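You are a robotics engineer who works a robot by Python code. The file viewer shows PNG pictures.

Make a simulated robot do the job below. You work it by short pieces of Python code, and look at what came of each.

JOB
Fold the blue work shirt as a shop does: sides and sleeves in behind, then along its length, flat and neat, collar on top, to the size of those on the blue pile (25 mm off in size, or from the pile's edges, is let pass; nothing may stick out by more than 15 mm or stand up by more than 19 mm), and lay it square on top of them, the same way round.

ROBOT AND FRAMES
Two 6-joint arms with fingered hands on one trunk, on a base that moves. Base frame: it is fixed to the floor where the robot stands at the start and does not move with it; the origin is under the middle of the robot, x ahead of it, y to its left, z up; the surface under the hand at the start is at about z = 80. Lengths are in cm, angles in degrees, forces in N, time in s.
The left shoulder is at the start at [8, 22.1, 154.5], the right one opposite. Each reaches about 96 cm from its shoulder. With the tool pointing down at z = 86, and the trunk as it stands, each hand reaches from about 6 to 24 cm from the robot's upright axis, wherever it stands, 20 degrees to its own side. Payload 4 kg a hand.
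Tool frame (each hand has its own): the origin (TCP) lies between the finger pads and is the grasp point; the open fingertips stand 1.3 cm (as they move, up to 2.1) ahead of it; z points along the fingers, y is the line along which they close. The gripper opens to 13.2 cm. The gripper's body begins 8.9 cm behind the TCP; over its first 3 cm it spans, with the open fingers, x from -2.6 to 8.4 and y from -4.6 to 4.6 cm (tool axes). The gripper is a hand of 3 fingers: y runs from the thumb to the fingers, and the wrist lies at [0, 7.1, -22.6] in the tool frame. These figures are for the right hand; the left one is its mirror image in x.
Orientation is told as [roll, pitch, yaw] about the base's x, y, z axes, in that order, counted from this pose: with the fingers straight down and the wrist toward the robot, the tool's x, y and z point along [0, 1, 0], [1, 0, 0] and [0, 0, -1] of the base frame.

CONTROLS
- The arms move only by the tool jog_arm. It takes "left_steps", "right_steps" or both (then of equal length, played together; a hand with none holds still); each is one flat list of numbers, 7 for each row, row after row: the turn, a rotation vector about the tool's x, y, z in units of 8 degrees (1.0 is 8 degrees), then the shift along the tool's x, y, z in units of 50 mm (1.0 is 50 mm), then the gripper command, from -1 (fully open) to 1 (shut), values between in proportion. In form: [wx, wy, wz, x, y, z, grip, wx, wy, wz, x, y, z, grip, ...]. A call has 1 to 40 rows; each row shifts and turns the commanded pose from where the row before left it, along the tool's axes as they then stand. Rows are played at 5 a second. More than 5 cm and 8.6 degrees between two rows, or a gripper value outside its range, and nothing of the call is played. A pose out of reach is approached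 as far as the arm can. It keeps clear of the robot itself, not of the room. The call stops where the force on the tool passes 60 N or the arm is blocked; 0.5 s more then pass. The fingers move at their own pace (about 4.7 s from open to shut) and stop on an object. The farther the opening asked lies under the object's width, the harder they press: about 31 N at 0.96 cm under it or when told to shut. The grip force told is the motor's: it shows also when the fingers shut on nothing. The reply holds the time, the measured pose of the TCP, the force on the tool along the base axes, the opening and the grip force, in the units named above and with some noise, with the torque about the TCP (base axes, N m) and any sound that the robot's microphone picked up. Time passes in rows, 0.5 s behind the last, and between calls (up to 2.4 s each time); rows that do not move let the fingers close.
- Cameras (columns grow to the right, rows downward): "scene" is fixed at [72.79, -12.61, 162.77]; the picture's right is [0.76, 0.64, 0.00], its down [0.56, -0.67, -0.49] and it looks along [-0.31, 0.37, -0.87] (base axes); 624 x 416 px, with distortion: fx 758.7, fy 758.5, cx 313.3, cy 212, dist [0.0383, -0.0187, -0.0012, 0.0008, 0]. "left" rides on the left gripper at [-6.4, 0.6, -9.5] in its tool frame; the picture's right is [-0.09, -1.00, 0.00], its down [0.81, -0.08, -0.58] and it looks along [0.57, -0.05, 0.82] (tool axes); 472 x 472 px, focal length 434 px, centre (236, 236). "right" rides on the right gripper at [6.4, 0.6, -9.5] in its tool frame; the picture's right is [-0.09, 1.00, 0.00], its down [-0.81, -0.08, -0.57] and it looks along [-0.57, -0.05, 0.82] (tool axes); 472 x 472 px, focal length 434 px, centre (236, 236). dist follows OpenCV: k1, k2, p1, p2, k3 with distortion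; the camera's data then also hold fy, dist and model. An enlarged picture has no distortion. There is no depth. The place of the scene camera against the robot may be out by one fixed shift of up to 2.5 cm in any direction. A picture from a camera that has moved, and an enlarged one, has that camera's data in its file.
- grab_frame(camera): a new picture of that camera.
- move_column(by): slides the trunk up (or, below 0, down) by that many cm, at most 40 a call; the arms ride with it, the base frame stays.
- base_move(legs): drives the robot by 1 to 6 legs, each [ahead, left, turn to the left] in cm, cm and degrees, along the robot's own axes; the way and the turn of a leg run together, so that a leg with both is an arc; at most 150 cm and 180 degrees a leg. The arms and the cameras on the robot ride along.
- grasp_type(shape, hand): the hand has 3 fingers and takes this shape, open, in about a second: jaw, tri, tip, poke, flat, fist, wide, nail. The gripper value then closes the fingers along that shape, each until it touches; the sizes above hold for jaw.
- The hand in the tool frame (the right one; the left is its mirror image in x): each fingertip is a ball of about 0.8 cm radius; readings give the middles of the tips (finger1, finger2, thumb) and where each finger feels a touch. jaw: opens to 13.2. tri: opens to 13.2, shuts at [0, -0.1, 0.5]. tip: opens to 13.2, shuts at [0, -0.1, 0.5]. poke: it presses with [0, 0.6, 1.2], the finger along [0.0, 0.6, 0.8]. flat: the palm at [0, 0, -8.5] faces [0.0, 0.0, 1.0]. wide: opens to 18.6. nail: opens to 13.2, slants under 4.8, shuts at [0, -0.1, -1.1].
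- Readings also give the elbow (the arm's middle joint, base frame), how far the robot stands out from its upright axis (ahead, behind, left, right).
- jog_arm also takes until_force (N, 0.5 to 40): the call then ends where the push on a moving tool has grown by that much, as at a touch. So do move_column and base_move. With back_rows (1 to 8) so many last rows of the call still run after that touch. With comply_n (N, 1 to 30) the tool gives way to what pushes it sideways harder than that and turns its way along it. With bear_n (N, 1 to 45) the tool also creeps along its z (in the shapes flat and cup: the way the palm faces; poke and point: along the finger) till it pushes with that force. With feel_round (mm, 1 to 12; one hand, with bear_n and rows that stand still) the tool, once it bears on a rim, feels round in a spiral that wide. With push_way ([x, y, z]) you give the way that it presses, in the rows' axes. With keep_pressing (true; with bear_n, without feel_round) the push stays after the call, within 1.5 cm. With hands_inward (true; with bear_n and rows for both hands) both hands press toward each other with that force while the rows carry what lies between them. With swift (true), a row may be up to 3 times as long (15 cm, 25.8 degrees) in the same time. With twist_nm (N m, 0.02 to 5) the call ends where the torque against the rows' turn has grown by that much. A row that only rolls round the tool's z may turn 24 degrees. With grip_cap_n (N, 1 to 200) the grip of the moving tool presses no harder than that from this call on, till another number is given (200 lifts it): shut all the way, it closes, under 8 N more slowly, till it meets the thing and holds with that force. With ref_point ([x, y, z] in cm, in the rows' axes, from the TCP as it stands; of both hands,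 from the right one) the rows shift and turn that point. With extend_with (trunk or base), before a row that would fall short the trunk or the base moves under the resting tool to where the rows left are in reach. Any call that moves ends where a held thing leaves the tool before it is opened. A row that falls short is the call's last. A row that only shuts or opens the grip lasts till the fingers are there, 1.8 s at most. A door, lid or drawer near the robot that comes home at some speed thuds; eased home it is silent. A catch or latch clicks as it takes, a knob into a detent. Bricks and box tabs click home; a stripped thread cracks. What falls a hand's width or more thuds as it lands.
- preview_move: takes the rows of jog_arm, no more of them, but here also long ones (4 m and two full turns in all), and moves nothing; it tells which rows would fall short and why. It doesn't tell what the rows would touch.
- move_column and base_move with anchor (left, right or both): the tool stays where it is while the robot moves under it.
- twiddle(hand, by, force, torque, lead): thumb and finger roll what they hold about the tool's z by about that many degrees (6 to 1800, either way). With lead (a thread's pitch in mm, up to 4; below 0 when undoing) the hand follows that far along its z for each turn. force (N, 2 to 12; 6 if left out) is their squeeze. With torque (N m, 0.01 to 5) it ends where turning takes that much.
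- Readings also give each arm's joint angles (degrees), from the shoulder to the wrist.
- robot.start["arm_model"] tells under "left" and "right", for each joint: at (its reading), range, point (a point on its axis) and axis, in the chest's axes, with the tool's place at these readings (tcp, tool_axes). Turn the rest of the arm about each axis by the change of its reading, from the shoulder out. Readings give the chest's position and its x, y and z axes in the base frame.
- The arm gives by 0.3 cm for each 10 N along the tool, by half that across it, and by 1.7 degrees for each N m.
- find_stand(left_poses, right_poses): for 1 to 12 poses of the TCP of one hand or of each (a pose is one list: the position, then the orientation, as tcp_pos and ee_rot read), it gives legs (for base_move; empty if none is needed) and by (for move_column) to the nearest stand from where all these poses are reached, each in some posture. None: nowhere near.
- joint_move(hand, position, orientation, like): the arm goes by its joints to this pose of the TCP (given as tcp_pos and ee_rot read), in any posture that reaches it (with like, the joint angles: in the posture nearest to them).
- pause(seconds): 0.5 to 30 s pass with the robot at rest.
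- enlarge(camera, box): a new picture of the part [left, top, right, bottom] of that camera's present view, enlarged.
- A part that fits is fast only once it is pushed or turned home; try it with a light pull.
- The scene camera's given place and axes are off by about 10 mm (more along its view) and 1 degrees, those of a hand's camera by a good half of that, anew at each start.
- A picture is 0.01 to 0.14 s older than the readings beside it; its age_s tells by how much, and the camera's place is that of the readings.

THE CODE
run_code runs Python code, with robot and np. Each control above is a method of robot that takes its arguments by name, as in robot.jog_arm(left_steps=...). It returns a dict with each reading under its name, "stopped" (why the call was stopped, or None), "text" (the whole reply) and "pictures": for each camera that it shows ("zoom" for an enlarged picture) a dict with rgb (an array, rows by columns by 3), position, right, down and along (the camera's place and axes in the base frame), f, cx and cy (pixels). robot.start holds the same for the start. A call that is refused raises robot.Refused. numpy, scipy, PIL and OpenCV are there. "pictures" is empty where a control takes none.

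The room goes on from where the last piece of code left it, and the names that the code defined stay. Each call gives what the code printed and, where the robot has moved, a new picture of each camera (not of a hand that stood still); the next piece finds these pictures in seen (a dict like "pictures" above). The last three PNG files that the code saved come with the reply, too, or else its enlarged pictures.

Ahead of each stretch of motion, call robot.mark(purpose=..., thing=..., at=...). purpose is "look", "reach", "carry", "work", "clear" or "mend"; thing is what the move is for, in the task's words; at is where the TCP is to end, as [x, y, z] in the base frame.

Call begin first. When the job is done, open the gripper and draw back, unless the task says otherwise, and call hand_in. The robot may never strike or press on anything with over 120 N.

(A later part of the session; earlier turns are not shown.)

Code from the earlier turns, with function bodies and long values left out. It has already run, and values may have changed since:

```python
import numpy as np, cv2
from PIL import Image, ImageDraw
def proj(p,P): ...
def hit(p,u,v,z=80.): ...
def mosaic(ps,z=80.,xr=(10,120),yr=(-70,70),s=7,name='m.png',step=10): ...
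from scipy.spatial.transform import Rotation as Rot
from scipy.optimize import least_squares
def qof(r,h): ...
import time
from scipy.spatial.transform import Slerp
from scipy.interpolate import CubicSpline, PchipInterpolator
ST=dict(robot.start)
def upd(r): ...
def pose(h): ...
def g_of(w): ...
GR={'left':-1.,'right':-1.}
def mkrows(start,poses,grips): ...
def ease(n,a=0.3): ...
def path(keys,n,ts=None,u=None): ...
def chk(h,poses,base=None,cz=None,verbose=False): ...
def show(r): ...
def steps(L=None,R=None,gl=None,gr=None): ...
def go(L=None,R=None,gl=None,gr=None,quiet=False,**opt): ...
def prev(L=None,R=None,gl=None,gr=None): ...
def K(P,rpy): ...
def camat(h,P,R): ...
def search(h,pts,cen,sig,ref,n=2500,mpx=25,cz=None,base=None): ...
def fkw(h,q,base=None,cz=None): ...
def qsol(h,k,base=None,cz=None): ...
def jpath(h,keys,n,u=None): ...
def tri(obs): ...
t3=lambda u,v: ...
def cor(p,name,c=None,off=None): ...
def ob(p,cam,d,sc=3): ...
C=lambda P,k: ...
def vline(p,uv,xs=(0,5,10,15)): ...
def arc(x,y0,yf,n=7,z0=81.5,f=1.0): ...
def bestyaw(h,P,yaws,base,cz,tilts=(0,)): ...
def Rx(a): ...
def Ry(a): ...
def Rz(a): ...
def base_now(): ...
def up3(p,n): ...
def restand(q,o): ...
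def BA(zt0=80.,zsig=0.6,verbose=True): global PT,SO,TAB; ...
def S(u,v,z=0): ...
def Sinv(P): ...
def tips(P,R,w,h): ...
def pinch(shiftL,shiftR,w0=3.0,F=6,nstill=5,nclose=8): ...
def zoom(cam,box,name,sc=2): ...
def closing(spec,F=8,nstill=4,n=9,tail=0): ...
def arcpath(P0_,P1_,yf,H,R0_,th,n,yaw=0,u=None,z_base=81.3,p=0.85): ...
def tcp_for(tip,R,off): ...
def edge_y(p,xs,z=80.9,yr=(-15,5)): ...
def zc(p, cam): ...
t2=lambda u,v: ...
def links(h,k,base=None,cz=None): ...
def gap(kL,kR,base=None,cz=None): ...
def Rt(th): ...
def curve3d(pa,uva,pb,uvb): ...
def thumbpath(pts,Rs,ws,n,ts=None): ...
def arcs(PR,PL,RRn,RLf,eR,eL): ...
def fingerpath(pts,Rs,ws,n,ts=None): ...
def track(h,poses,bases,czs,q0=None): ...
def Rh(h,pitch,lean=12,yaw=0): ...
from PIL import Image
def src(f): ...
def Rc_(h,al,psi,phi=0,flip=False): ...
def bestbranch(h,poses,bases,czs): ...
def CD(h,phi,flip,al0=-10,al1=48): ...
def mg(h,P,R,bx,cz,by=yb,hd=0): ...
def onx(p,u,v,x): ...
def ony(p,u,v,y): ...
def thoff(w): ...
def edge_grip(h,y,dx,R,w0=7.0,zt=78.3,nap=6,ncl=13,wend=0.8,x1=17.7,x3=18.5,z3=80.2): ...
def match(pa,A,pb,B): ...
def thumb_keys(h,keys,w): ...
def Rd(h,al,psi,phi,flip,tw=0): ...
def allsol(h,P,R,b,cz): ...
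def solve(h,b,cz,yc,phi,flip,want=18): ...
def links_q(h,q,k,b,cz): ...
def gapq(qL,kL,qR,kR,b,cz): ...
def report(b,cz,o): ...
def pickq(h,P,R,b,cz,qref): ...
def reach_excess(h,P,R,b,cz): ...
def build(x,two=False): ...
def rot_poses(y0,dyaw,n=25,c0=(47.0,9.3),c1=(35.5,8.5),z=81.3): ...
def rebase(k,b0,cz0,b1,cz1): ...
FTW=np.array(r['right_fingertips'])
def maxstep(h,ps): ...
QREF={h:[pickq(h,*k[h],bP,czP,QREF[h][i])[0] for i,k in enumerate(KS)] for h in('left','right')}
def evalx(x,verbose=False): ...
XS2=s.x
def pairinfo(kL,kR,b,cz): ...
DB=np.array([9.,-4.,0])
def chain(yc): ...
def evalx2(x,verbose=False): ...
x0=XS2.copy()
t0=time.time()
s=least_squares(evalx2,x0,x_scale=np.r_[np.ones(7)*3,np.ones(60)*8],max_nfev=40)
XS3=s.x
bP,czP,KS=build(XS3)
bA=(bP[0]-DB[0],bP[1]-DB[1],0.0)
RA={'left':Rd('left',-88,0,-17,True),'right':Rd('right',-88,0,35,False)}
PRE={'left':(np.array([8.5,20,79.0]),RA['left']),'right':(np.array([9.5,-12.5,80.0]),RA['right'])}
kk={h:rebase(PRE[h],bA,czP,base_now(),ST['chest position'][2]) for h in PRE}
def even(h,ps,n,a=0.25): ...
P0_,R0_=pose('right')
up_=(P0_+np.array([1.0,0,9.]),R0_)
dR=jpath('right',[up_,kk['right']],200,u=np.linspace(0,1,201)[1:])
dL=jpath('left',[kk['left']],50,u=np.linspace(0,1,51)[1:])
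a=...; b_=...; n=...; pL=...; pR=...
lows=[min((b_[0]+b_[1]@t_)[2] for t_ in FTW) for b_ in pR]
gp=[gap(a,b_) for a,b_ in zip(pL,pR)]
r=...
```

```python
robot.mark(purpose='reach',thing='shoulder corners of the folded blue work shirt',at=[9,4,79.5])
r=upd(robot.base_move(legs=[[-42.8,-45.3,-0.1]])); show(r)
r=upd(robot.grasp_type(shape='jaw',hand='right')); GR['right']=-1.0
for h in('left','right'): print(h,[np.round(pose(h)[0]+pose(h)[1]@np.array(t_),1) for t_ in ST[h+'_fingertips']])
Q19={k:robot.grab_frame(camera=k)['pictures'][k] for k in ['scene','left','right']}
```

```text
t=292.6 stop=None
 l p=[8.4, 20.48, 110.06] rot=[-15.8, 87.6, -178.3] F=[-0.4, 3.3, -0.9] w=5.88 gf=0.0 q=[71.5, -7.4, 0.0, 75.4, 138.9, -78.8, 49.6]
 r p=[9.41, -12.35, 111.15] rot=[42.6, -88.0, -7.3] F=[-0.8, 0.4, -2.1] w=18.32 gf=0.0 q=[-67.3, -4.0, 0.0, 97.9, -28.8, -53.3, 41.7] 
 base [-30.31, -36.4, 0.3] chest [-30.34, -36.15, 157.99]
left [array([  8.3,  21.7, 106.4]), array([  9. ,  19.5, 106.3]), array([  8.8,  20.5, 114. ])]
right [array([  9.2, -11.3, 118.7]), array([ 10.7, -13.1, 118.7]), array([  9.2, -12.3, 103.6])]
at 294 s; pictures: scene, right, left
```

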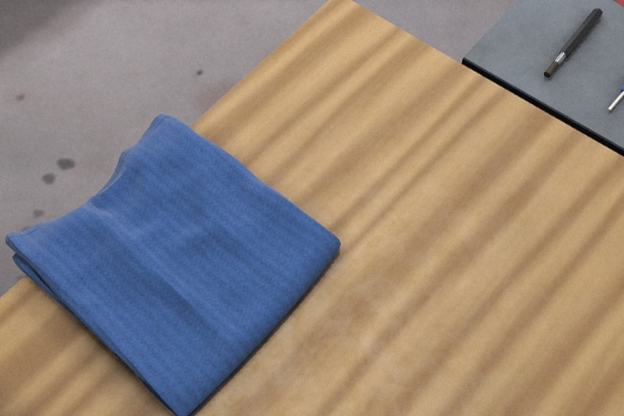

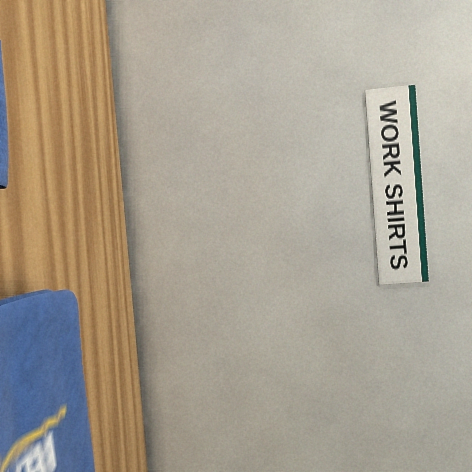

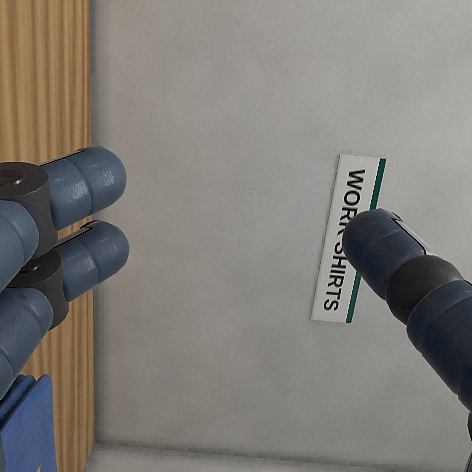

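```python
cr=C(Q19,'right'); cs=C(Q19,'scene'); cl=C(Q19,'left')
print('pile far corner',np.round(hit(cr,76,292,85.6),1),'(was about 52.5,-19.5)',np.round(hit(cl,49,376,85.6),1),'nose corner',np.round(hit(cr,5,186,82.3),1),'wall',np.round(hit(cr,124,200,80.15),1))
robot.mark(purpose='reach',thing='shoulder corners of the folded blue work shirt',at=[9,4,79.5])
r=upd(robot.move_column(by=-31.2)); show(r)
Q20={k:robot.grab_frame(camera=k)['pictures'][k] for k in ['scene','left','right']}
```

```text
pile far corner [ 53.4 -18.6  85.6] (was about 52.5,-19.5) [ 51.5 -17.3  85.6] nose corner [45.3 -5.4 82.3] wall [90.4 -3.4 80.2]
t=298.1 stop=None
 l p=[8.29, 20.36, 79.03] rot=[-16.9, 87.7, -179.4] F=[-0.1, 3.4, -1.4] w=5.88 gf=0.1 q=[71.5, -7.4, 0.0, 75.5, 138.9, -78.8, 49.7]
 r p=[9.27, -12.48, 80.08] rot=[44.6, -88.0, -9.2] F=[-0.2, 1.0, -1.7] w=13.06 gf=0.1 q=[-67.3, -4.0, 0.0, 98.0, -28.8, -53.4, 41.7] 
 base [-30.33, -36.4, 0.3] chest [-30.52, -36.33, 126.83]
at 298 s; pictures: scene, right, left
```

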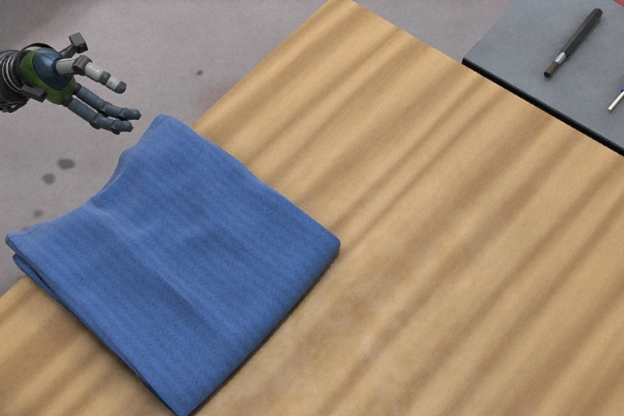

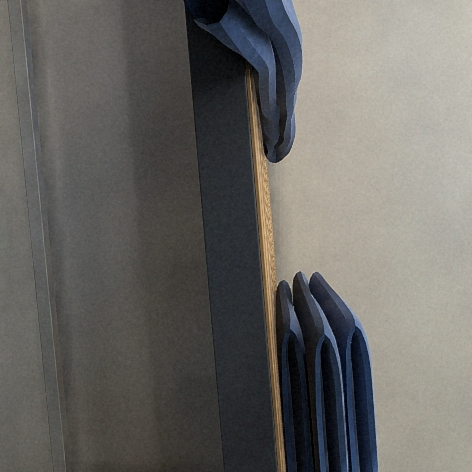

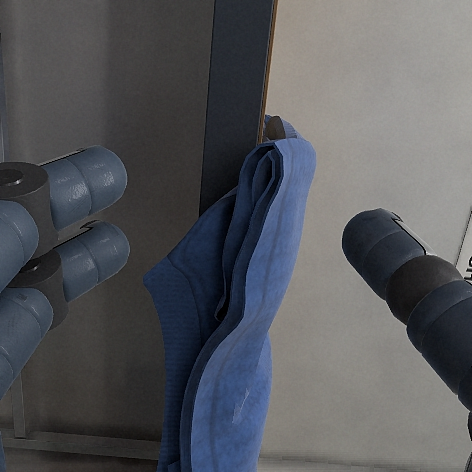

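```python
ZL20=cor(zoom('left',[120,110,350,340],'a.png',2),'left'); ZR20=cor(zoom('right',[160,0,340,180],'b.png',2),'right')
ZS20=cor(robot.enlarge(camera='scene',box=[0,60,210,290])['pictures']['zoom'],'scene')
im=Image.fromarray((255*(ZS20['rgb']/255.)**0.75).astype(np.uint8)).resize((1248,828),Image.BICUBIC); d=ImageDraw.Draw(im)
P_,R_=pose('left')
for t_ in ST['left_fingertips']:
    u,v=proj(ZS20,P_+R_@np.array(t_)); u=2*u+.5;v=2*v+.5; d.ellipse([u-3,v-3,u+3,v+3],outline='red')
im.save('c.png'); print(ZS20['rgb'].shape,ZL20['position'],ZR20['position'])
```

```text
(414, 624, 3) [-3.17031954 24.06943906 78.71781373] [ -0.70560083 -13.00692553  80.5650661 ]
at 298 s; pictures: a.png, b.png, c.png
```

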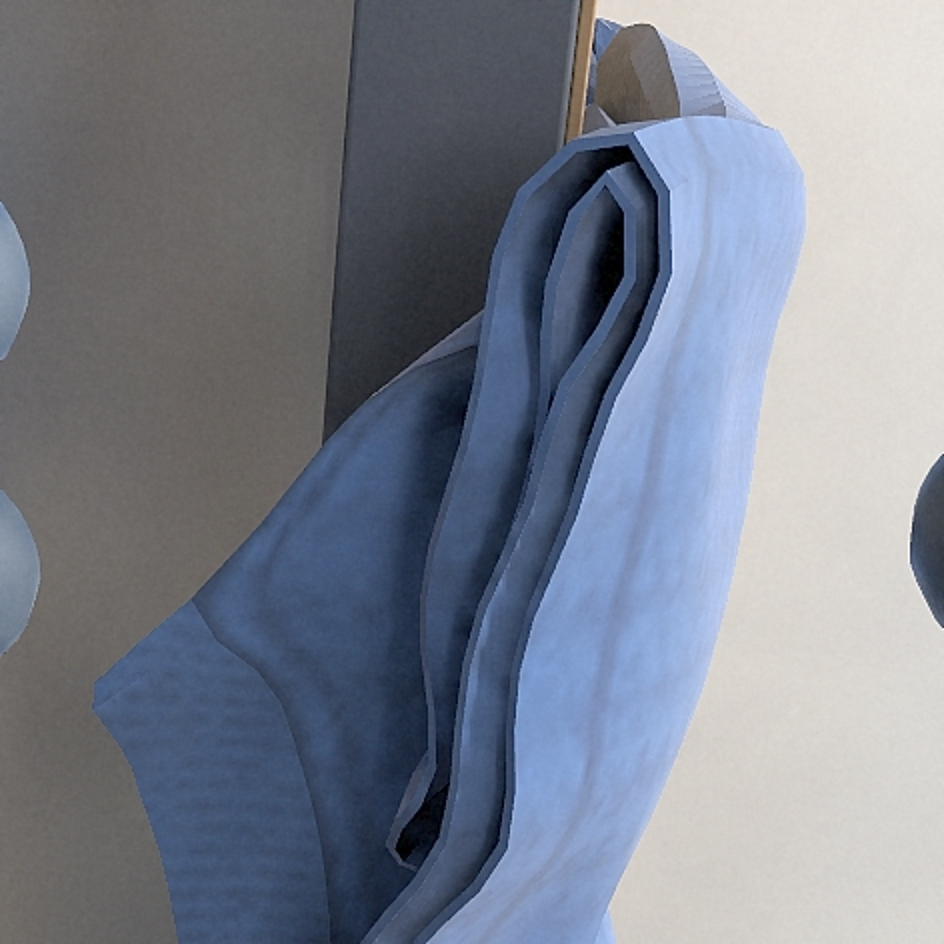

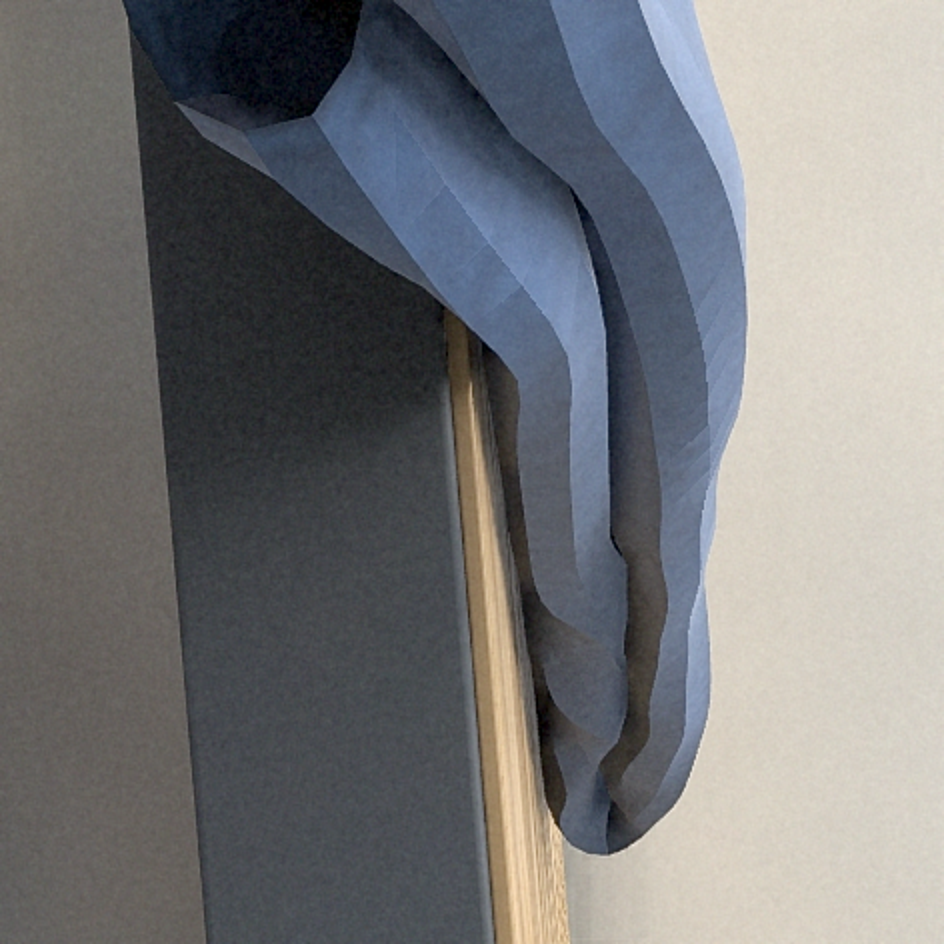

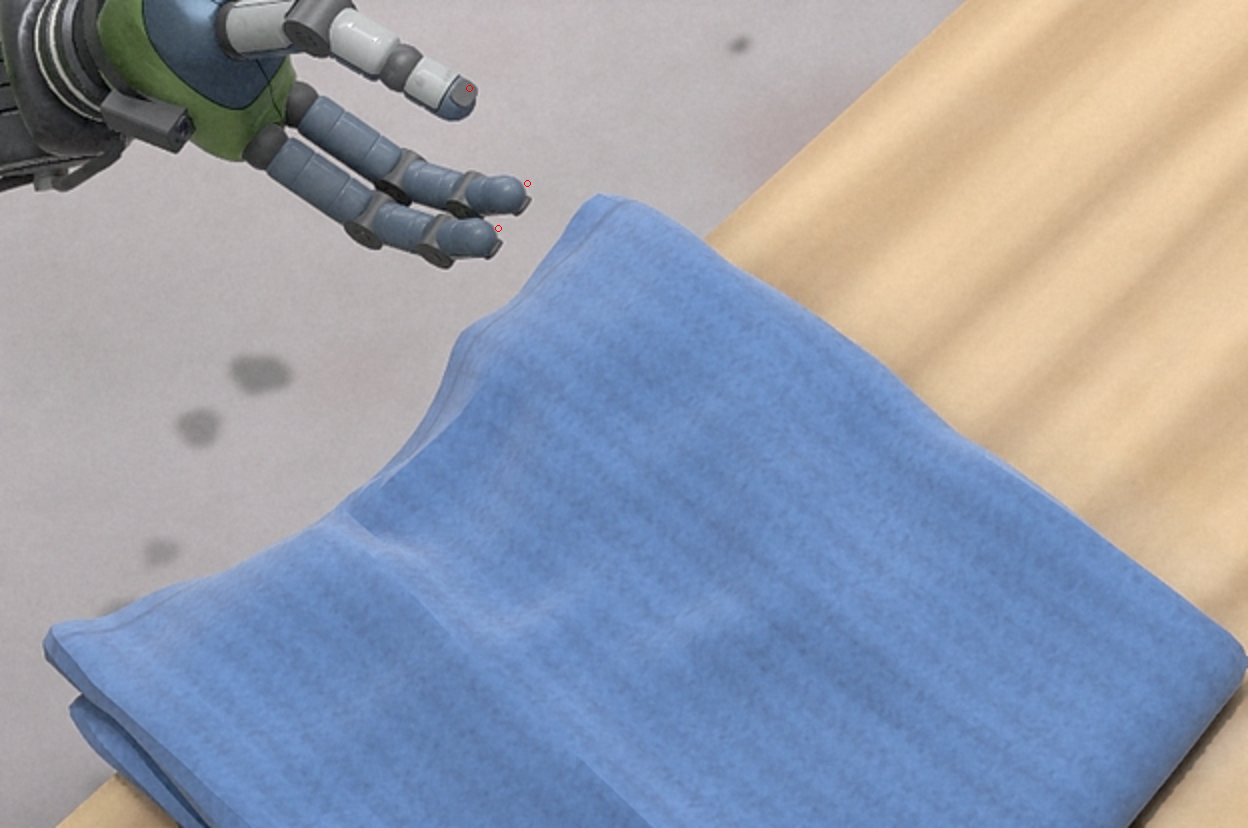

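```python
OFF=np.array([0.2,0.75,0])
ZS=dict(ZS20); ZS['position']=ZS20['position']+OFF
cl=C(Q20,'left'); cr=C(Q20,'right')
print('L hem corner',tri([(ZL20,t2(635,135)),(ZS,t2(602,194))]))
for nm,uv in [('collar tip',(95,700)),('neck pt',(192,602)),('sh line',(330,435)),('sh line2',(400,375)),('sh end',(478,315)),('hem flap low',(495,255)),('hem flap low2',(425,600)),('hem top',(668,265)),('top sil',(805,200)),('top sil2',(745,520))]:
    print(nm,[np.round(onx(ZL20,*t2(*uv),x),1).tolist() for x in (14.5,16,17.5,19.2)])
print('L table top edge',np.round(onx(ZL20,*t2(565,140),19.3),1),np.round(onx(ZL20,*t2(582,5),19.3),1),'bottom',np.round(onx(ZL20,*t2(325,430),19.3),1))
print('R shoulder corner',tri([(ZR20,t2(248,130)),(ZS,t2(70,712))]),tri([(ZR20,t2(315,117)),(ZS,t2(73,705))]))
print('R edge/table',tri([(ZR20,t2(447,308)),(ZS,t2(113,772))]))
for nm,uv in [('sh low',(175,103)),('sh low2',(130,20)),('sh top',(362,5)),('top sil',(745,250)),('table',(447,310))]:
    print(nm,[np.round(onx(ZR20,*t2(*uv),x),1).tolist() for x in (16,17.5,19.6,23)])
print('R hem corner',[np.round(hit(ZS,*t2(45,650),z_),1).tolist() for z_ in (79,80,81)])
print('table edge scene',np.round(hit(ZS,*t2(60,826),80.15),1),np.round(hit(ZS,*t2(706,235),80.15),1))
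print('pile side',[np.round(onx(cr,u,v,25.2),1).tolist() for u,v in [(368,350),(375,460),(281,380)]])
```

```text
L hem corner (array([14.55407425, 22.32740718, 80.16492437]), [[-5.5, 11.3], [2.0, -2.4]])
collar tip [[14.5, 16.1, 75.2], [16.0, 15.4, 74.9], [17.5, 14.7, 74.6], [19.2, 13.9, 74.3]]
neck pt [[14.5, 17.3, 76.2], [16.0, 16.7, 76.0], [17.5, 16.1, 75.7], [19.2, 15.5, 75.5]]
sh line [[14.5, 19.3, 77.5], [16.0, 18.9, 77.4], [17.5, 18.4, 77.3], [19.2, 18.0, 77.2]]
sh line2 [[14.5, 20.0, 78.2], [16.0, 19.6, 78.1], [17.5, 19.3, 78.1], [19.2, 18.9, 78.0]]
sh end [[14.5, 20.6, 78.9], [16.0, 20.4, 78.9], [17.5, 20.1, 78.9], [19.2, 19.7, 78.9]]
hem flap low [[14.5, 21.3, 79.0], [16.0, 21.0, 79.0], [17.5, 20.8, 79.0], [19.2, 20.5, 79.1]]
hem flap low2 [[14.5, 17.6, 78.6], [16.0, 17.0, 78.6], [17.5, 16.5, 78.6], [19.2, 15.8, 78.6]]
hem top [[14.5, 21.3, 80.7], [16.0, 21.1, 80.9], [17.5, 20.9, 81.1], [19.2, 20.6, 81.3]]
top sil [[14.5, 22.1, 82.0], [16.0, 21.9, 82.3], [17.5, 21.8, 82.5], [19.2, 21.6, 82.8]]
top sil2 [[14.5, 18.8, 81.9], [16.0, 18.3, 82.1], [17.5, 17.9, 82.4], [19.2, 17.4, 82.7]]
L table top edge [19.3 22.  79.8] [19.3 23.6 79.8] bottom [19.3 18.  77.1]
R shoulder corner (array([15.58051588, -4.86554257, 78.71732697]), [[1.5, -8.4], [-0.5, 1.6]]) (array([15.79001008, -4.69414757, 79.2010682 ]), [[2.1, -10.8], [-0.7, 2.0]])
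R edge/table (array([19.09030208, -5.18362964, 79.83975527]), [[-1.9, 10.7], [1.0, -2.4]])
sh low [[16.0, -4.5, 78.1], [17.5, -3.7, 77.9], [19.6, -2.7, 77.6], [23.0, -1.0, 77.1]]
sh low2 [[16.0, -3.9, 77.8], [17.5, -3.0, 77.6], [19.6, -1.9, 77.2], [23.0, -0.0, 76.7]]
sh top [[16.0, -4.0, 79.6], [17.5, -3.2, 79.5], [19.6, -2.0, 79.3], [23.0, -0.2, 79.1]]
top sil [[16.0, -6.1, 82.2], [17.5, -5.5, 82.3], [19.6, -4.6, 82.5], [23.0, -3.2, 82.9]]
table [[16.0, -6.3, 80.0], [17.5, -5.7, 79.9], [19.6, -4.8, 79.9], [23.0, -3.4, 79.8]]
R hem corner [[13.1, -3.8, 79.0], [13.8, -3.9, 80.0], [14.5, -4.0, 81.0]]
table edge scene [19.6 -7.8 80.2] [19.  23.3 80.2]
pile side [[25.2, -20.3, 85.5], [25.2, -26.7, 85.3], [25.2, -21.8, 80.3]]
at 298 s; pictures: none, as the robot has not moved
```

```python
def fioff(w): return np.array([0,0.535*w+0.63,0.5])
LOW={'left':fioff,'right':thoff}
bN=base_now(); czN=ST['chest position'][2]
for al in (-88,-95,-100):
    for phL in (-17,-10):
        RL_=Rd('left',al,0,phL,True); RR_=Rd('right',al,0,35,False)
        o=[]
        for w,z_ in ((8.5,75.2),(4.5,79.3),(1.2,79.5)):
            kL=(np.array([17.8,19.6,z_])-RL_@fioff(w),RL_); kR=(np.array([18.2,-2.3,z_])-RR_@thoff(w),RR_)
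            o.append(pairinfo(kL,kR,bN,czN)[:3])
        print(al,phL,o,pairinfo(kL,kR,bN,czN)[3:])
```

```text
-88 -17 [(16, 37, 6.4), (17, 40, 6.7), (17, 37, 6.4)] ([55, -4, 75, 147, -67, 39], [-62, 16, 75, -25, -49, 37])
-88 -10 [(22, 37, 6.7), (23, 40, 6.9), (23, 37, 6.6)] ([58, -1, 72, 141, -73, 48], [-62, 16, 75, -25, -49, 37])
-95 -17 [(10, 32, 4.8), (10, 34, 5.1), (10, 32, 5.0)] ([54, -1, 67, 154, -75, 36], [-63, 16, 72, -36, -44, 43])
-95 -10 [(16, 32, 5.2), (16, 34, 5.4), (16, 32, 5.4)] ([57, 2, 63, 148, -81, 44], [-63, 16, 72, -36, -44, 43])
-100 -17 [(6, 29, 3.9), (5, 31, 4.1), (5, 28, 4.2)] ([53, 2, 61, 159, -82, 34], [-63, 16, 69, -45, -40, 49])
-100 -10 [(12, 29, 4.6), (11, 31, 4.6), (11, 28, 4.9)] ([56, 5, 56, 153, -88, 41], [-63, 16, 69, -45, -40, 49])
at 298 s; pictures: none, as the robot has not moved
```

```python
RA={'left':Rd('left',-95,0,-14,True),'right':Rd('right',-95,0,35,False)}
TT={'left':np.array([17.8,19.6,75.2]),'right':np.array([18.15,-2.3,75.2])}
n=11; ks={};gs={}
for h,w0 in (('left',5.9),('right',13.1)):
    k1=(TT[h]-RA[h]@LOW[h](8.5),RA[h]); k0=pose(h)
    mid=(k0[0]+(k1[0]-k0[0])*0.35,Slerp([0,1],Rot.from_matrix([k0[1],k1[1]]))([0.6]).as_matrix()[0]); mid[0][2]=k1[0][2]
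    ks[h]=path([k0,mid,k1],n,ts=[0,0.4,1]); w=w0+(8.5-w0)*np.clip((np.arange(n)+1)/(4 if h=='left' else 8),0,1); gs[h]=[g_of(x) for x in w]
print([round(float(gap(a,b)),1) for a,b in zip(ks['left'],ks['right'])],np.round(chk('left',ks['left'])),np.round(ks['left'][-1][0],1),np.round(ks['right'][-1][0],1))
r=prev(ks['left'],ks['right'],gs['left'],gs['right'])
if 'fall short' not in r['text']:
    robot.mark(purpose='reach',thing='shoulder corners of the folded blue work shirt',at=[17.2,8.5,80.4])
    r=go(ks['left'],ks['right'],gs['left'],gs['right'])
    for h in('left','right'): print(h,[np.round(pose(h)[0]+pose(h)[1]@np.array(t_),1) for t_ in ST[h+'_fingertips']])
    Q21={k:robot.grab_frame(camera=k)['pictures'][k] for k in ['scene','left','right']}
    for k,nm in (('left','a.png'),('right','b.png')): Image.fromarray((255*(Q21[k]['rgb']/255.)**0.6).astype(np.uint8)).resize((944,944),Image.BICUBIC).save(nm)
```

```text
[4.0, 4.1, 4.2, 4.4, 4.6, 4.8, 5.1, 5.1, 5.0, 4.9, 4.9] [24. 23. 22. 20. 19. 18. 16. 15. 14. 13. 13.] [16.9 19.5 80.3] [17.3 -2.5 80.5]
every row is in reach
left fingertips at the last pose, as now bent (base frame): [[17.5, 20.8, 76.6], [18.1, 18.5, 76.5], [17.0, 19.6, 84.1]]
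right fingertips at the last pose, as now bent (base frame): [[16.4, -1.3, 87.8], [17.8, -3.2, 87.9], [18.4, -2.3, 73.0]]
t=300.8 stop=None
 l p=[16.83, 19.47, 80.19] rot=[167.3, 85.1, 1.5] F=[-0.8, 2.8, -2.0] w=8.64 gf=0.1 q=[56.8, 0.7, 0.0, 64.2, 151.3, -79.7, 39.3]
 r p=[17.34, -2.6, 80.46] rot=[-145.7, -84.9, -179.4] F=[-1.3, 0.6, -2.2] w=8.44 gf=0.1 q=[-64.0, 15.5, 0.0, 71.2, -38.1, -43.5, 45.8] 
 base [-30.33, -36.4, 0.3] chest [-30.45, -36.26, 126.82]
left [array([17.5, 20.8, 75.2]), array([18.2, 18.4, 75.3]), array([16.7, 19.5, 85.4])]
right [array([16.6, -1.4, 85.4]), array([18. , -3.3, 85.5]), array([18.1, -2.4, 75.4])]
at 301 s; pictures: scene, right, left, a.png, b.png
```

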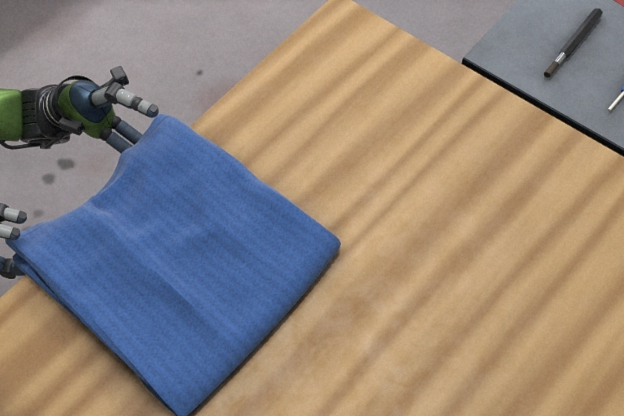

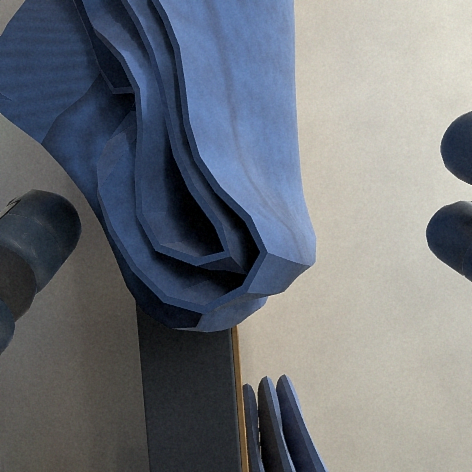

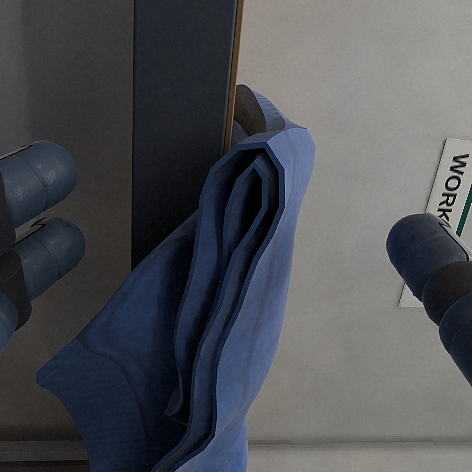

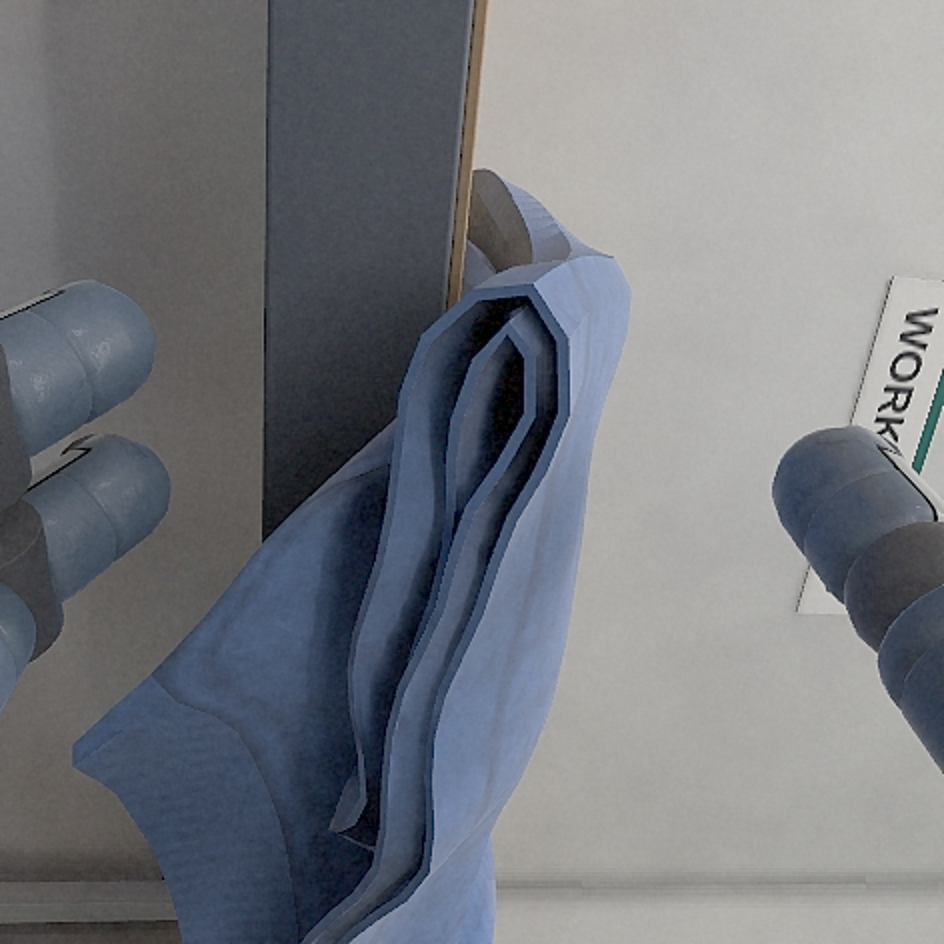

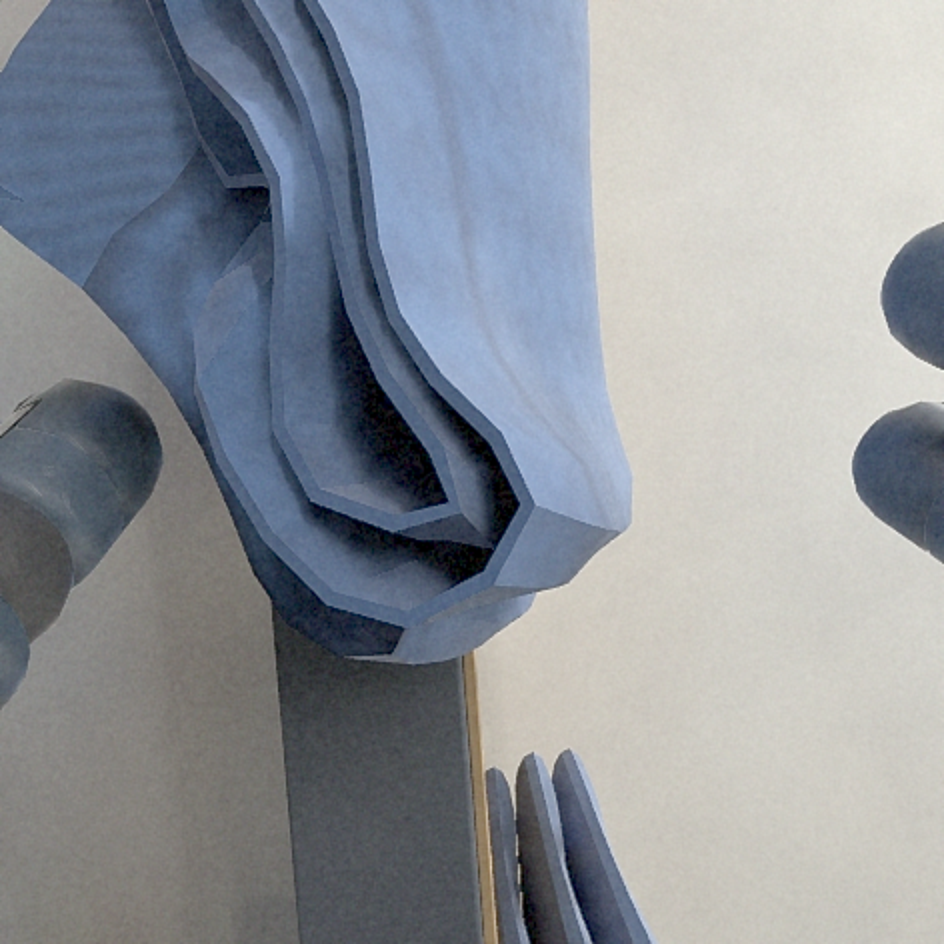

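```python
cl=C(Q21,'left'); cr=C(Q21,'right')
for nm,a,b_ in [('tip',(74,760),(94,705)),('neck',(152,678),(192,602)),('hem top',(535,283),(635,135)),('flap corner',(331,830),(387,846))]:
    print(nm,tri([(cl,t2(*a)),(ZL20,t2(*b_))]))
for uv in [(262,541),(310,497),(388,465),(395,425)]: print(uv,[np.round(onx(cl,*t2(*uv),x),1).tolist() for x in (16,17,18,19.2)])
print('slab bottom',np.round(onx(cl,*t2(264,400),19.3),1),'top',np.round(onx(cl,*t2(462,150),19.3),1))
print('R sh corner',tri([(cr,t2(403,640)),(ZR20,t2(315,117))]),tri([(cr,t2(343,655)),(ZR20,t2(248,130))]))
for uv in [(85,288),(160,385),(205,460),(255,575),(300,635)]: print(uv,[np.round(onx(cr,*t2(*uv),x),1).tolist() for x in (15.5,16.5,17.5)])
print('slab R',np.round(onx(cr,*t2(280,750),19.7),1),np.round(onx(cr,*t2(470,750),19.7),1))
print('R hem',tri([(cr,t2(533,503)),(ZS,t2(47,635))]))
```

```text
tip (array([16.04042162, 15.30938073, 74.87651233]), [[-0.1, -0.0], [0.0, -0.0]])
neck (array([15.96145342, 16.73415612, 75.97803295]), [[-0.4, -0.1], [0.4, 0.1]])
hem top (array([14.39817616, 22.56798229, 80.23280991]), [[-0.1, 0.1], [0.0, -0.1]])
flap corner (array([16.54415827, 13.55619482, 78.44142485]), [[-0.4, -0.0], [0.4, -0.0]])
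(262, 541) [[16.0, 18.8, 77.4], [17.0, 18.3, 77.3], [18.0, 17.8, 77.2], [19.2, 17.2, 77.1]]
(310, 497) [[16.0, 19.4, 78.0], [17.0, 19.0, 77.9], [18.0, 18.6, 77.9], [19.2, 18.1, 77.8]]
(388, 465) [[16.0, 19.9, 79.0], [17.0, 19.6, 79.0], [18.0, 19.2, 79.0], [19.2, 18.7, 79.1]]
(395, 425) [[16.0, 20.5, 79.0], [17.0, 20.1, 79.1], [18.0, 19.8, 79.1], [19.2, 19.4, 79.2]]
slab bottom [19.3 19.7 77.1] top [19.3 23.7 79.9]
R sh corner (array([15.99767154, -4.74389597, 79.16343191]), [[-1.2, 0.1], [1.5, -0.2]]) (array([15.90436269, -4.82161713, 78.62350724]), [[1.3, -0.1], [-1.7, 0.1]])
(85, 288) [[15.5, -1.2, 76.6], [16.5, -0.9, 76.2], [17.5, -0.7, 75.8]]
(160, 385) [[15.5, -2.1, 77.2], [16.5, -2.0, 76.9], [17.5, -1.9, 76.5]]
(205, 460) [[15.5, -2.8, 77.5], [16.5, -2.8, 77.3], [17.5, -2.8, 77.0]]
(255, 575) [[15.5, -3.9, 77.9], [16.5, -4.0, 77.7], [17.5, -4.1, 77.5]]
(300, 635) [[15.5, -4.5, 78.3], [16.5, -4.7, 78.1], [17.5, -4.9, 77.9]]
slab R [19.7 -6.9 77.1] [19.7 -7.1 79.8]
R hem (array([13.61171212, -3.44994987, 80.33186209]), [[0.1, 5.4], [0.9, -0.7]])
at 301 s; pictures: none, as the robot has not moved
```

```python
RG={'left':Rd('left',-101,0,-12,True),'right':Rd('right',-106,0,35,False)}
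WAY={'left':[(17.7,19.1,76.6),(17.6,19.15,78.0),(17.6,19.5,79.3)],'right':[(18.15,-2.3,76.6),(18.1,-2.3,78.0),(18.1,-2.4,79.3)]}
ks={};gs={}
for h in ('left','right'):
    P0_,R0_=pose(h); T0=P0_+R0_@LOW[h](8.5); W=np.array([T0]+WAY[h]); ip=PchipInterpolator([0,0.33,0.66,1],W); sl=Slerp([0,1],Rot.from_matrix([R0_,RG[h]]))
    ps=[];g=[]
    for i in range(7):
        u=(i+1)/7; w=8.5-3.3*u; R_=sl([min(1,u*1.5)]).as_matrix()[0]; ps.append((ip(u)-R_@LOW[h](w),R_)); g.append(g_of(w))
    for i in range(9):
        u=(i+1)/9; w=5.2-4.0*u; ps.append((W[-1]+[0,0,0.15*u]-RG[h]@LOW[h](w),RG[h])); g.append(g_of(w))
    for i in range(4): ps.append(ps[-1]); g.append(1.0)
    ks[h]=ps; gs[h]=g
print([round(float(gap(a,b)),1) for a,b in zip(ks['left'],ks['right'])][::3],np.round(chk('left',ks['left']))[::3],np.round(chk('right',ks['right']))[::3],np.round(ks['left'][-1][0],1),np.round(ks['right'][-1][0],1))
r=prev(ks['left'],ks['right'],gs['left'],gs['right'])
if 'fall short' not in r['text']:
    robot.mark(purpose='reach',thing='shoulder corners of the folded blue work shirt',at=[17.1,8.5,80.7])
    r=go(ks['left'],ks['right'],gs['left'],gs['right'])
    Q22={k:robot.grab_frame(camera=k)['pictures'][k] for k in ['scene','left','right']}
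    for k,nm in (('left','a.png'),('right','b.png')): Image.fromarray((255*(Q22[k]['rgb']/255.)**0.6).astype(np.uint8)).resize((944,944),Image.BICUBIC).save(nm)
```

```text
[4.5, 3.8, 3.9, 4.1, 4.3, 4.6, 4.6] [12. 10.  9.  9.  9.  9.  9.] [43. 42. 42. 43. 43. 43. 43.] [16.9 19.4 80.6] [17.4 -2.6 80.8]
every row is in reach
left fingertips at the last pose, as now bent (base frame): [[18.2, 20.7, 75.8], [18.7, 18.3, 75.9], [16.3, 19.5, 85.8]]
right fingertips at the last pose, as now bent (base frame): [[15.7, -1.3, 85.5], [17.0, -3.3, 85.9], [19.1, -2.3, 75.9]]
t=305.3 stop=None
 l p=[16.86, 19.39, 80.62] rot=[167.7, 78.8, -0.3] F=[-0.4, 2.8, -1.2] w=1.28 gf=31.4 q=[56.2, 4.8, 0.0, 55.5, 155.1, -88.8, 39.1]
 r p=[17.4, -2.61, 80.75] rot=[-144.9, -74.0, 179.8] F=[-1.1, 0.9, -1.6] w=1.22 gf=31.3 q=[-64.6, 16.4, 0.0, 64.2, -58.6, -37.6, 59.9] 
 base [-30.33, -36.4, 0.3] chest [-30.45, -36.25, 126.82]
at 305 s; pictures: scene, right, left, a.png, b.png
```

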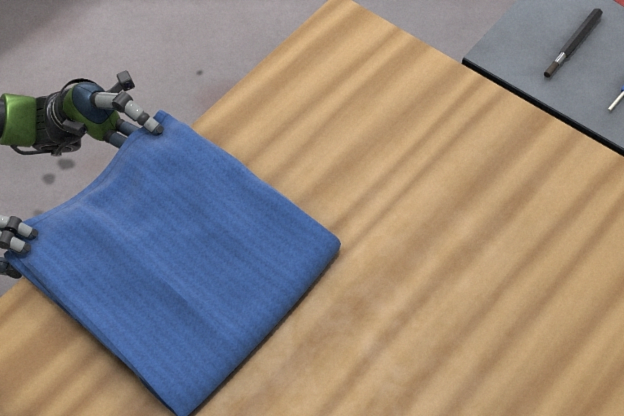

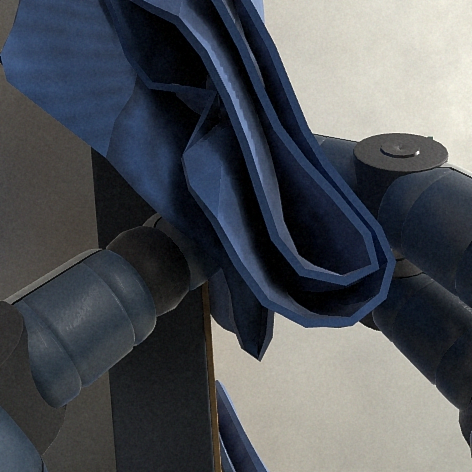

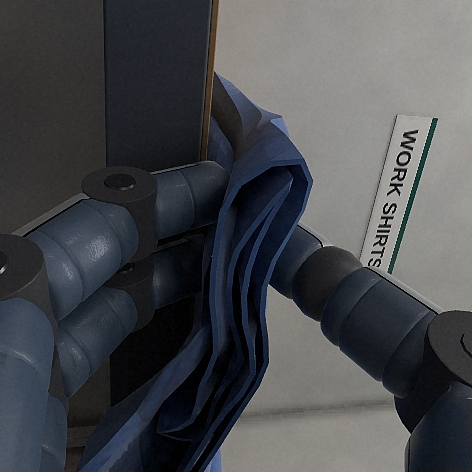

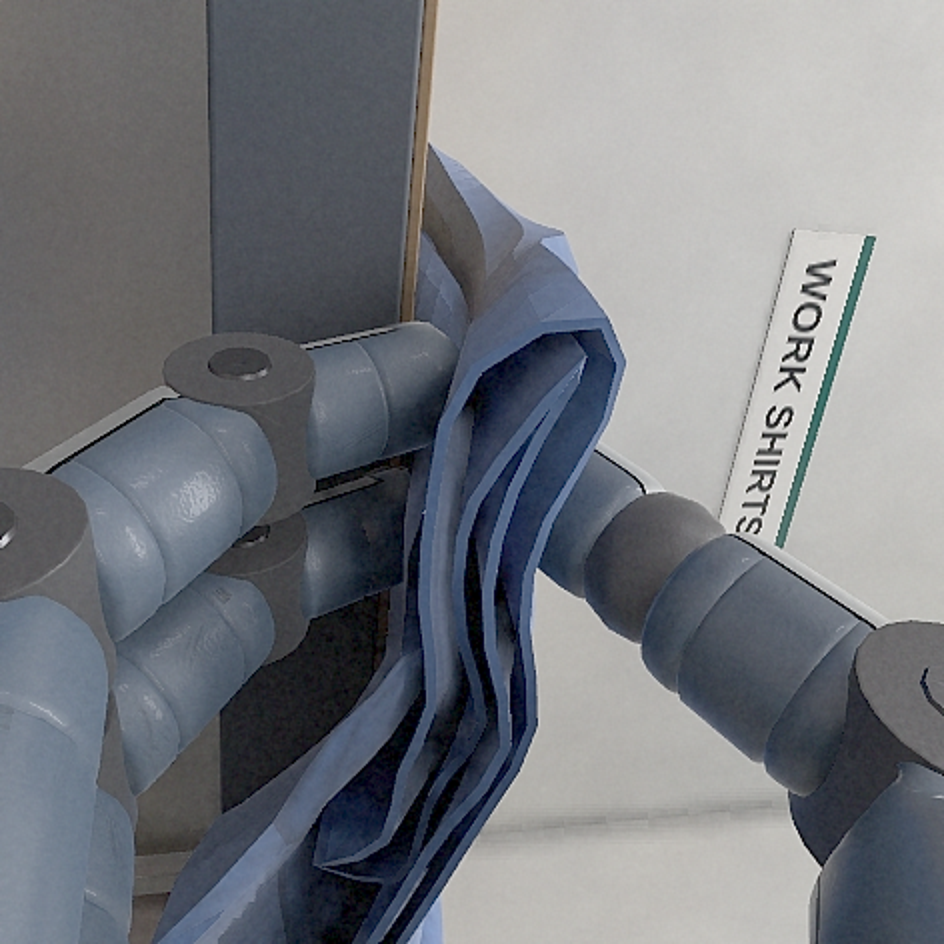

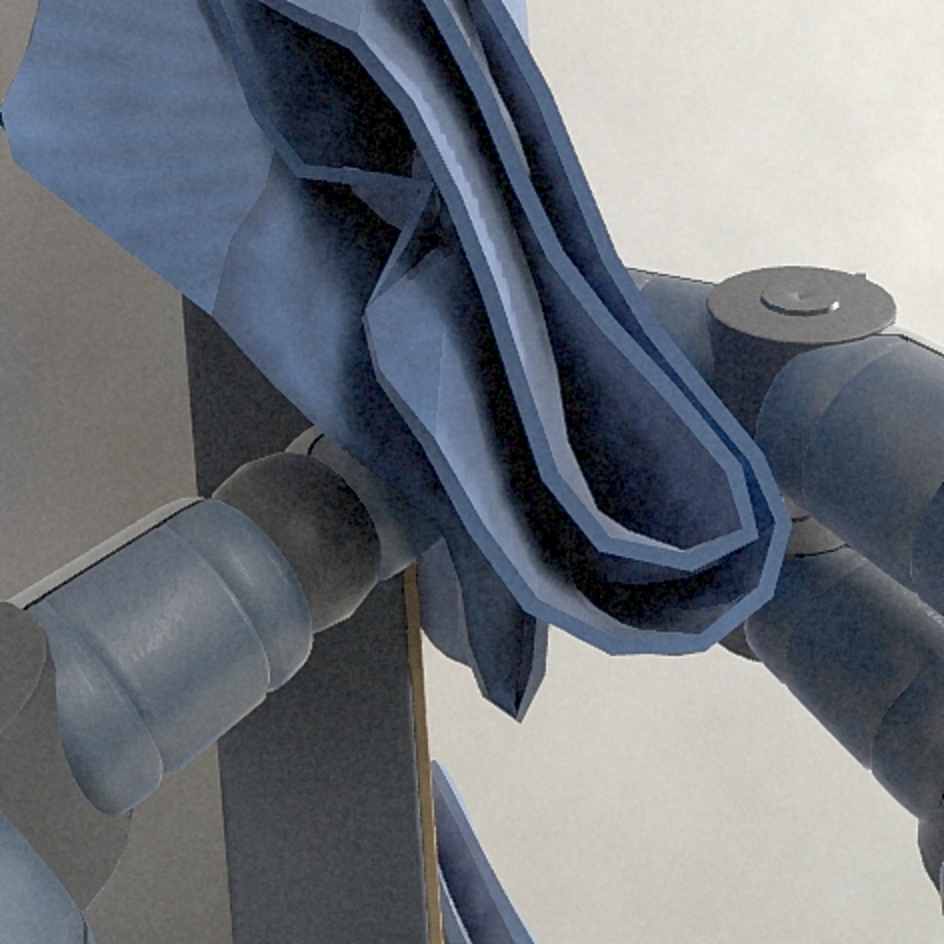

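```python
GL0,GR0=pose('left'),pose('right'); CG=(GL0[0]+GR0[0])/2; DG={'left':GL0[0]-CG,'right':GR0[0]-CG}
for h in DG: DG[h][2]=0
bA=base_now(); czA=ST['chest position'][2]; print(CG,DG,bA,czA)
PH={'left':-12,'right':35}
NOM=[((20.5,8.4,90.5),0,-80),((27,8.4,103),-10,-55),((31.5,6.5,113.5),-45,-30),      # at the grip stand
     ((39.7,-11,113.5),-89,-12),((39.8,-23,112.3),-89,0),((39.9,-38,100.5),-89,22),((40.0,-47.8,88),-89,50)]   # at the pile stand
SG=np.array([[18,8,6],[22,15,12],[28,20,15],[28,20,15],[25,20,15],[16,14,10],[7,8,4]],float)
def kp(h,c,psi,a): return (np.array(c,float)+Rz(psi)@DG[h],Rd(h,a[0],psi,a[1],h=='left',a[2]))
def unpack(x):
    db=x[:2]; dv=x[2:44].reshape(7,2,3); dc=x[44:56].reshape(3,4); out=[]
    for i,(c,psi,a0) in enumerate(NOM):
        c=np.array(c,float)
        if i<3: c=c+dc[i,:3]; psi=psi+dc[i,3]
        out.append(dict(c=c,psi=psi,a={h:np.array([a0,PH[h],0])+dv[i,j] for j,h in enumerate(('left','right'))},b=bA if i<3 else (bA[0]+db[0],bA[1]+db[1],bA[2])))
    return out
QR2={h:[QREF[h][i] for i in range(1,8)] for h in QREF}
def ev(x,verbose=False):
    r=[];qs=[np.r_[qof(ST,'left'),qof(ST,'right')]]
    for i,k in enumerate(unpack(x)):
        q={};m={};kk={}
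        for h in('left','right'):
            kk[h]=kp(h,k['c'],k['psi'],k['a'][h]); q[h],m[h]=pickq(h,*kk[h],k['b'],czA,QR2[h][i])
            r+=[max(0,reach_excess(h,*kk[h],k['b'],czA)-69)*2,max(0,15-m[h])/3]
            if q[h] is None: q[h]=QR2[h][i]
        g=gapq(q['left'],kk['left'],q['right'],kk['right'],k['b'],czA); r.append(max(0,3.2-g)*1.2); qs.append(np.r_[q['left'],q['right']])
        if verbose: print(i,np.round(k['c'],1),round(k['psi']),np.round(k['a']['left']),np.round(q['left']).astype(int),round(m['left']),np.round(k['a']['right']),np.round(q['right']).astype(int),round(m['right']),'gap',round(g,1))
    r+=list((x[2:44].reshape(7,2,3)/SG[:,None,:]).ravel()*0.8)+list((x[44:].reshape(3,4)/np.array([2,3,0.7,10])).ravel()*0.6)+list((np.diff(np.array(qs),axis=0)/90).ravel())
    return np.array(r)
x0=np.r_[9,-4,XS3[7:55].reshape(8,6)[1:].ravel(),np.zeros(12)]; x0[2:44].reshape(7,2,3)[2:,0,1]-=5
s=least_squares(ev,x0,x_scale=np.r_[3,3,np.ones(54)*8],max_nfev=30); print(round(s.cost,2),np.round(s.x[:2],1)); ev(s.x,True); XS4=s.x
```

```text
[17.13   8.39  80.685] {'left': array([-0.27, 11.  ,  0.  ]), 'right': array([  0.27, -11.  ,   0.  ])} (-30.45, -36.25, 0.2578292674707128) 126.82
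5.56 [10.2 -5.5]
0 [20.5  9.  90.5] -4 [-81. -11.  -1.] [ 56   0  93 126 -56  69] 38 [-81.  34.  -1.] [-61  22  86 -19 -70  35] 45 gap 8.1
1 [ 27.   9. 103.] -14 [-61. -10.  -3.] [ 51  19 103  83 -59 117] 44 [-57.  35.  -1.] [-55  42  85  -1 -99  43] 16 gap 12.0
2 [ 31.6   7.1 113.5] -47 [-37. -17.   0.] [ 40  51  83  70 -87 122] 28 [-27.  43.  -3.] [ -55   56   81   11 -100   86] 15 gap 6.9
3 [ 39.7 -11.  113.5] -89 [-46. -27.   4.] [ 28  46  83  91 -92 111] 23 [-3. 34.  4.] [-57  52  94   2 -98 130] 17 gap 3.1
4 [ 39.8 -23.  112.3] -89 [-27. -23.   1.] [  13   48   91   71 -100  117] 15 [10. 36.  2.] [ -45   37  122   14 -100  132] 15 gap 3.1
5 [ 39.9 -38.  100.5] -89 [  3. -20.   3.] [ -13   44   87   31 -101  113] 14 [28. 27.  5.] [-15  10 133  55 -87 123] 14 gap 3.1
6 [ 40.  -47.8  88. ] -89 [ 44. -22.  -2.] [-34  53  45 -11 -85 108] 30 [49. 34.  0.] [  7 -13 119  89 -72  84] 28 gap 5.0
at 305 s; pictures: none, as the robot has not moved
```

```python
KY=unpack(XS4)
def dense(keys,N=240):
    ts=[0]
    for a,b_ in zip(keys[:-1],keys[1:]): ts.append(ts[-1]+max(np.linalg.norm(a['c']-b_['c'])+abs(a['psi']-b_['psi'])*0.19,max(abs(a['a'][h]-b_['a'][h]).max() for h in a['a'])*0.3))
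    t=np.linspace(0,ts[-1],N+1); I=lambda v:PchipInterpolator(ts,np.array(v,float))(t)
    c=I([k['c'] for k in keys]); psi=I([k['psi'] for k in keys]); a={h:I([k['a'][h] for k in keys]) for h in('left','right')}
    out={h:[kp(h,c[i],psi[i],a[h][i]) for i in range(N+1)] for h in a}
    for h in out:   # fade out the small difference to the measured start pose
        P0_,R0_=pose(h); dP=P0_-out[h][0][0]; dR=Rot.from_matrix(R0_@out[h][0][1].T).as_rotvec()
        out[h]=[(P+dP*max(0,1-i/(0.3*N)),Rot.from_rotvec(dR*max(0,1-i/(0.3*N))).as_matrix()@R) for i,(P,R) in enumerate(out[h])]
    return out
def sample(D,n,a=0.3):
    d=0
    for h in D:
        Ps=np.array([p[0] for p in D[h]]); Rs=Rot.from_matrix([p[1] for p in D[h]])
        d=np.maximum(d,np.maximum(np.linalg.norm(np.diff(Ps,axis=0),axis=1)/2.2,np.degrees((Rs[:-1].inv()*Rs[1:]).magnitude())/6.0))
    ts=np.r_[0,np.cumsum(d+1e-6)]; ts/=ts[-1]; u=np.clip(ease(n,a),0,1); out={}
    for h in D:
        Ps=np.array([p[0] for p in D[h]]); Rs=Rot.from_matrix([p[1] for p in D[h]])
        out[h]=list(zip(np.stack([np.interp(u,ts,Ps[:,i]) for i in range(3)],1),Slerp(ts,Rs)(u).as_matrix()))
    return out
def audit(S):
    b=base_now(); cz=ST['chest position'][2]; o={}
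    for h in S: o[h]=track(h,S[h],[b]*len(S[h]),[cz]*len(S[h]),q0=qof(ST,h)); print(h,'margin',np.round(o[h][1]).astype(int),'step',np.round(maxstep(h,S[h]),1))
    print('gap',np.round([gapq(o['left'][0][i],S['left'][i],o['right'][0][i],S['right'][i],b,cz) for i in range(len(S['left']))],1))
k0=dict(c=CG,psi=0,a={'left':np.array([-101.,-12,0]),'right':np.array([-106.,35,0])})
S1=sample(dense([k0]+KY[:3]),28); audit(S1)
r=prev(S1['left'],S1['right'],1,1)
if 'fall short' not in r['text']:
    robot.mark(purpose='carry',thing='folded blue work shirt',at=np.round(KY[2]['c'],1).tolist())
    r=go(S1['left'],S1['right'],1,1)
    Q23={k:robot.grab_frame(camera=k)['pictures'][k] for k in ['scene','left','right']}
```

```text
left margin [10 12 14 18 22 27 32 38 42 41 40 40 40 41 43 44 44 45 47 46 42 39 37 34
 32 30 29 28] step [1.8 3.9]
right margin [27 29 33 37 42 44 45 45 41 36 33 29 26 23 20 17 15 13 11 10 10 10 10 11
 12 13 14 15] step [1.6 4.8]
gap [ 4.4  4.4  4.5  5.   5.9  7.   7.5  8.1  8.6  9.1  9.6 10.3 10.8 11.3
 11.6 11.9 12.1 12.4 12.5 12.4 11.9 11.3 10.6  9.7  8.7  7.9  7.3  6.9]
every row is in reach
left fingertips at the last pose, as now bent (base frame): [[39.9, 16.2, 112.9], [38.5, 14.3, 112.3], [40.1, 14.1, 113.9]]
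right fingertips at the last pose, as now bent (base frame): [[24.9, -0.3, 114.5], [24.1, -2.1, 113.0], [23.2, 0.1, 113.0]]
t=311.6 stop=None
 l p=[39.52, 14.72, 113.38] rot=[-16.9, 36.6, 133.2] F=[-2.6, 0.8, -1.6] w=1.2 gf=31.0 q=[40.1, 50.0, 0.0, 84.4, 70.4, -87.1, 122.5]
 r p=[23.68, -0.55, 113.39] rot=[42.8, -26.8, -49.5] F=[-0.5, 0.4, -1.9] w=1.2 gf=31.5 q=[-55.2, 55.6, 0.0, 82.1, 10.2, -100.8, 85.7] 
 base [-30.33, -36.4, 0.3] chest [-30.25, -36.12, 126.82]
at 312 s; pictures: scene, right, left
```

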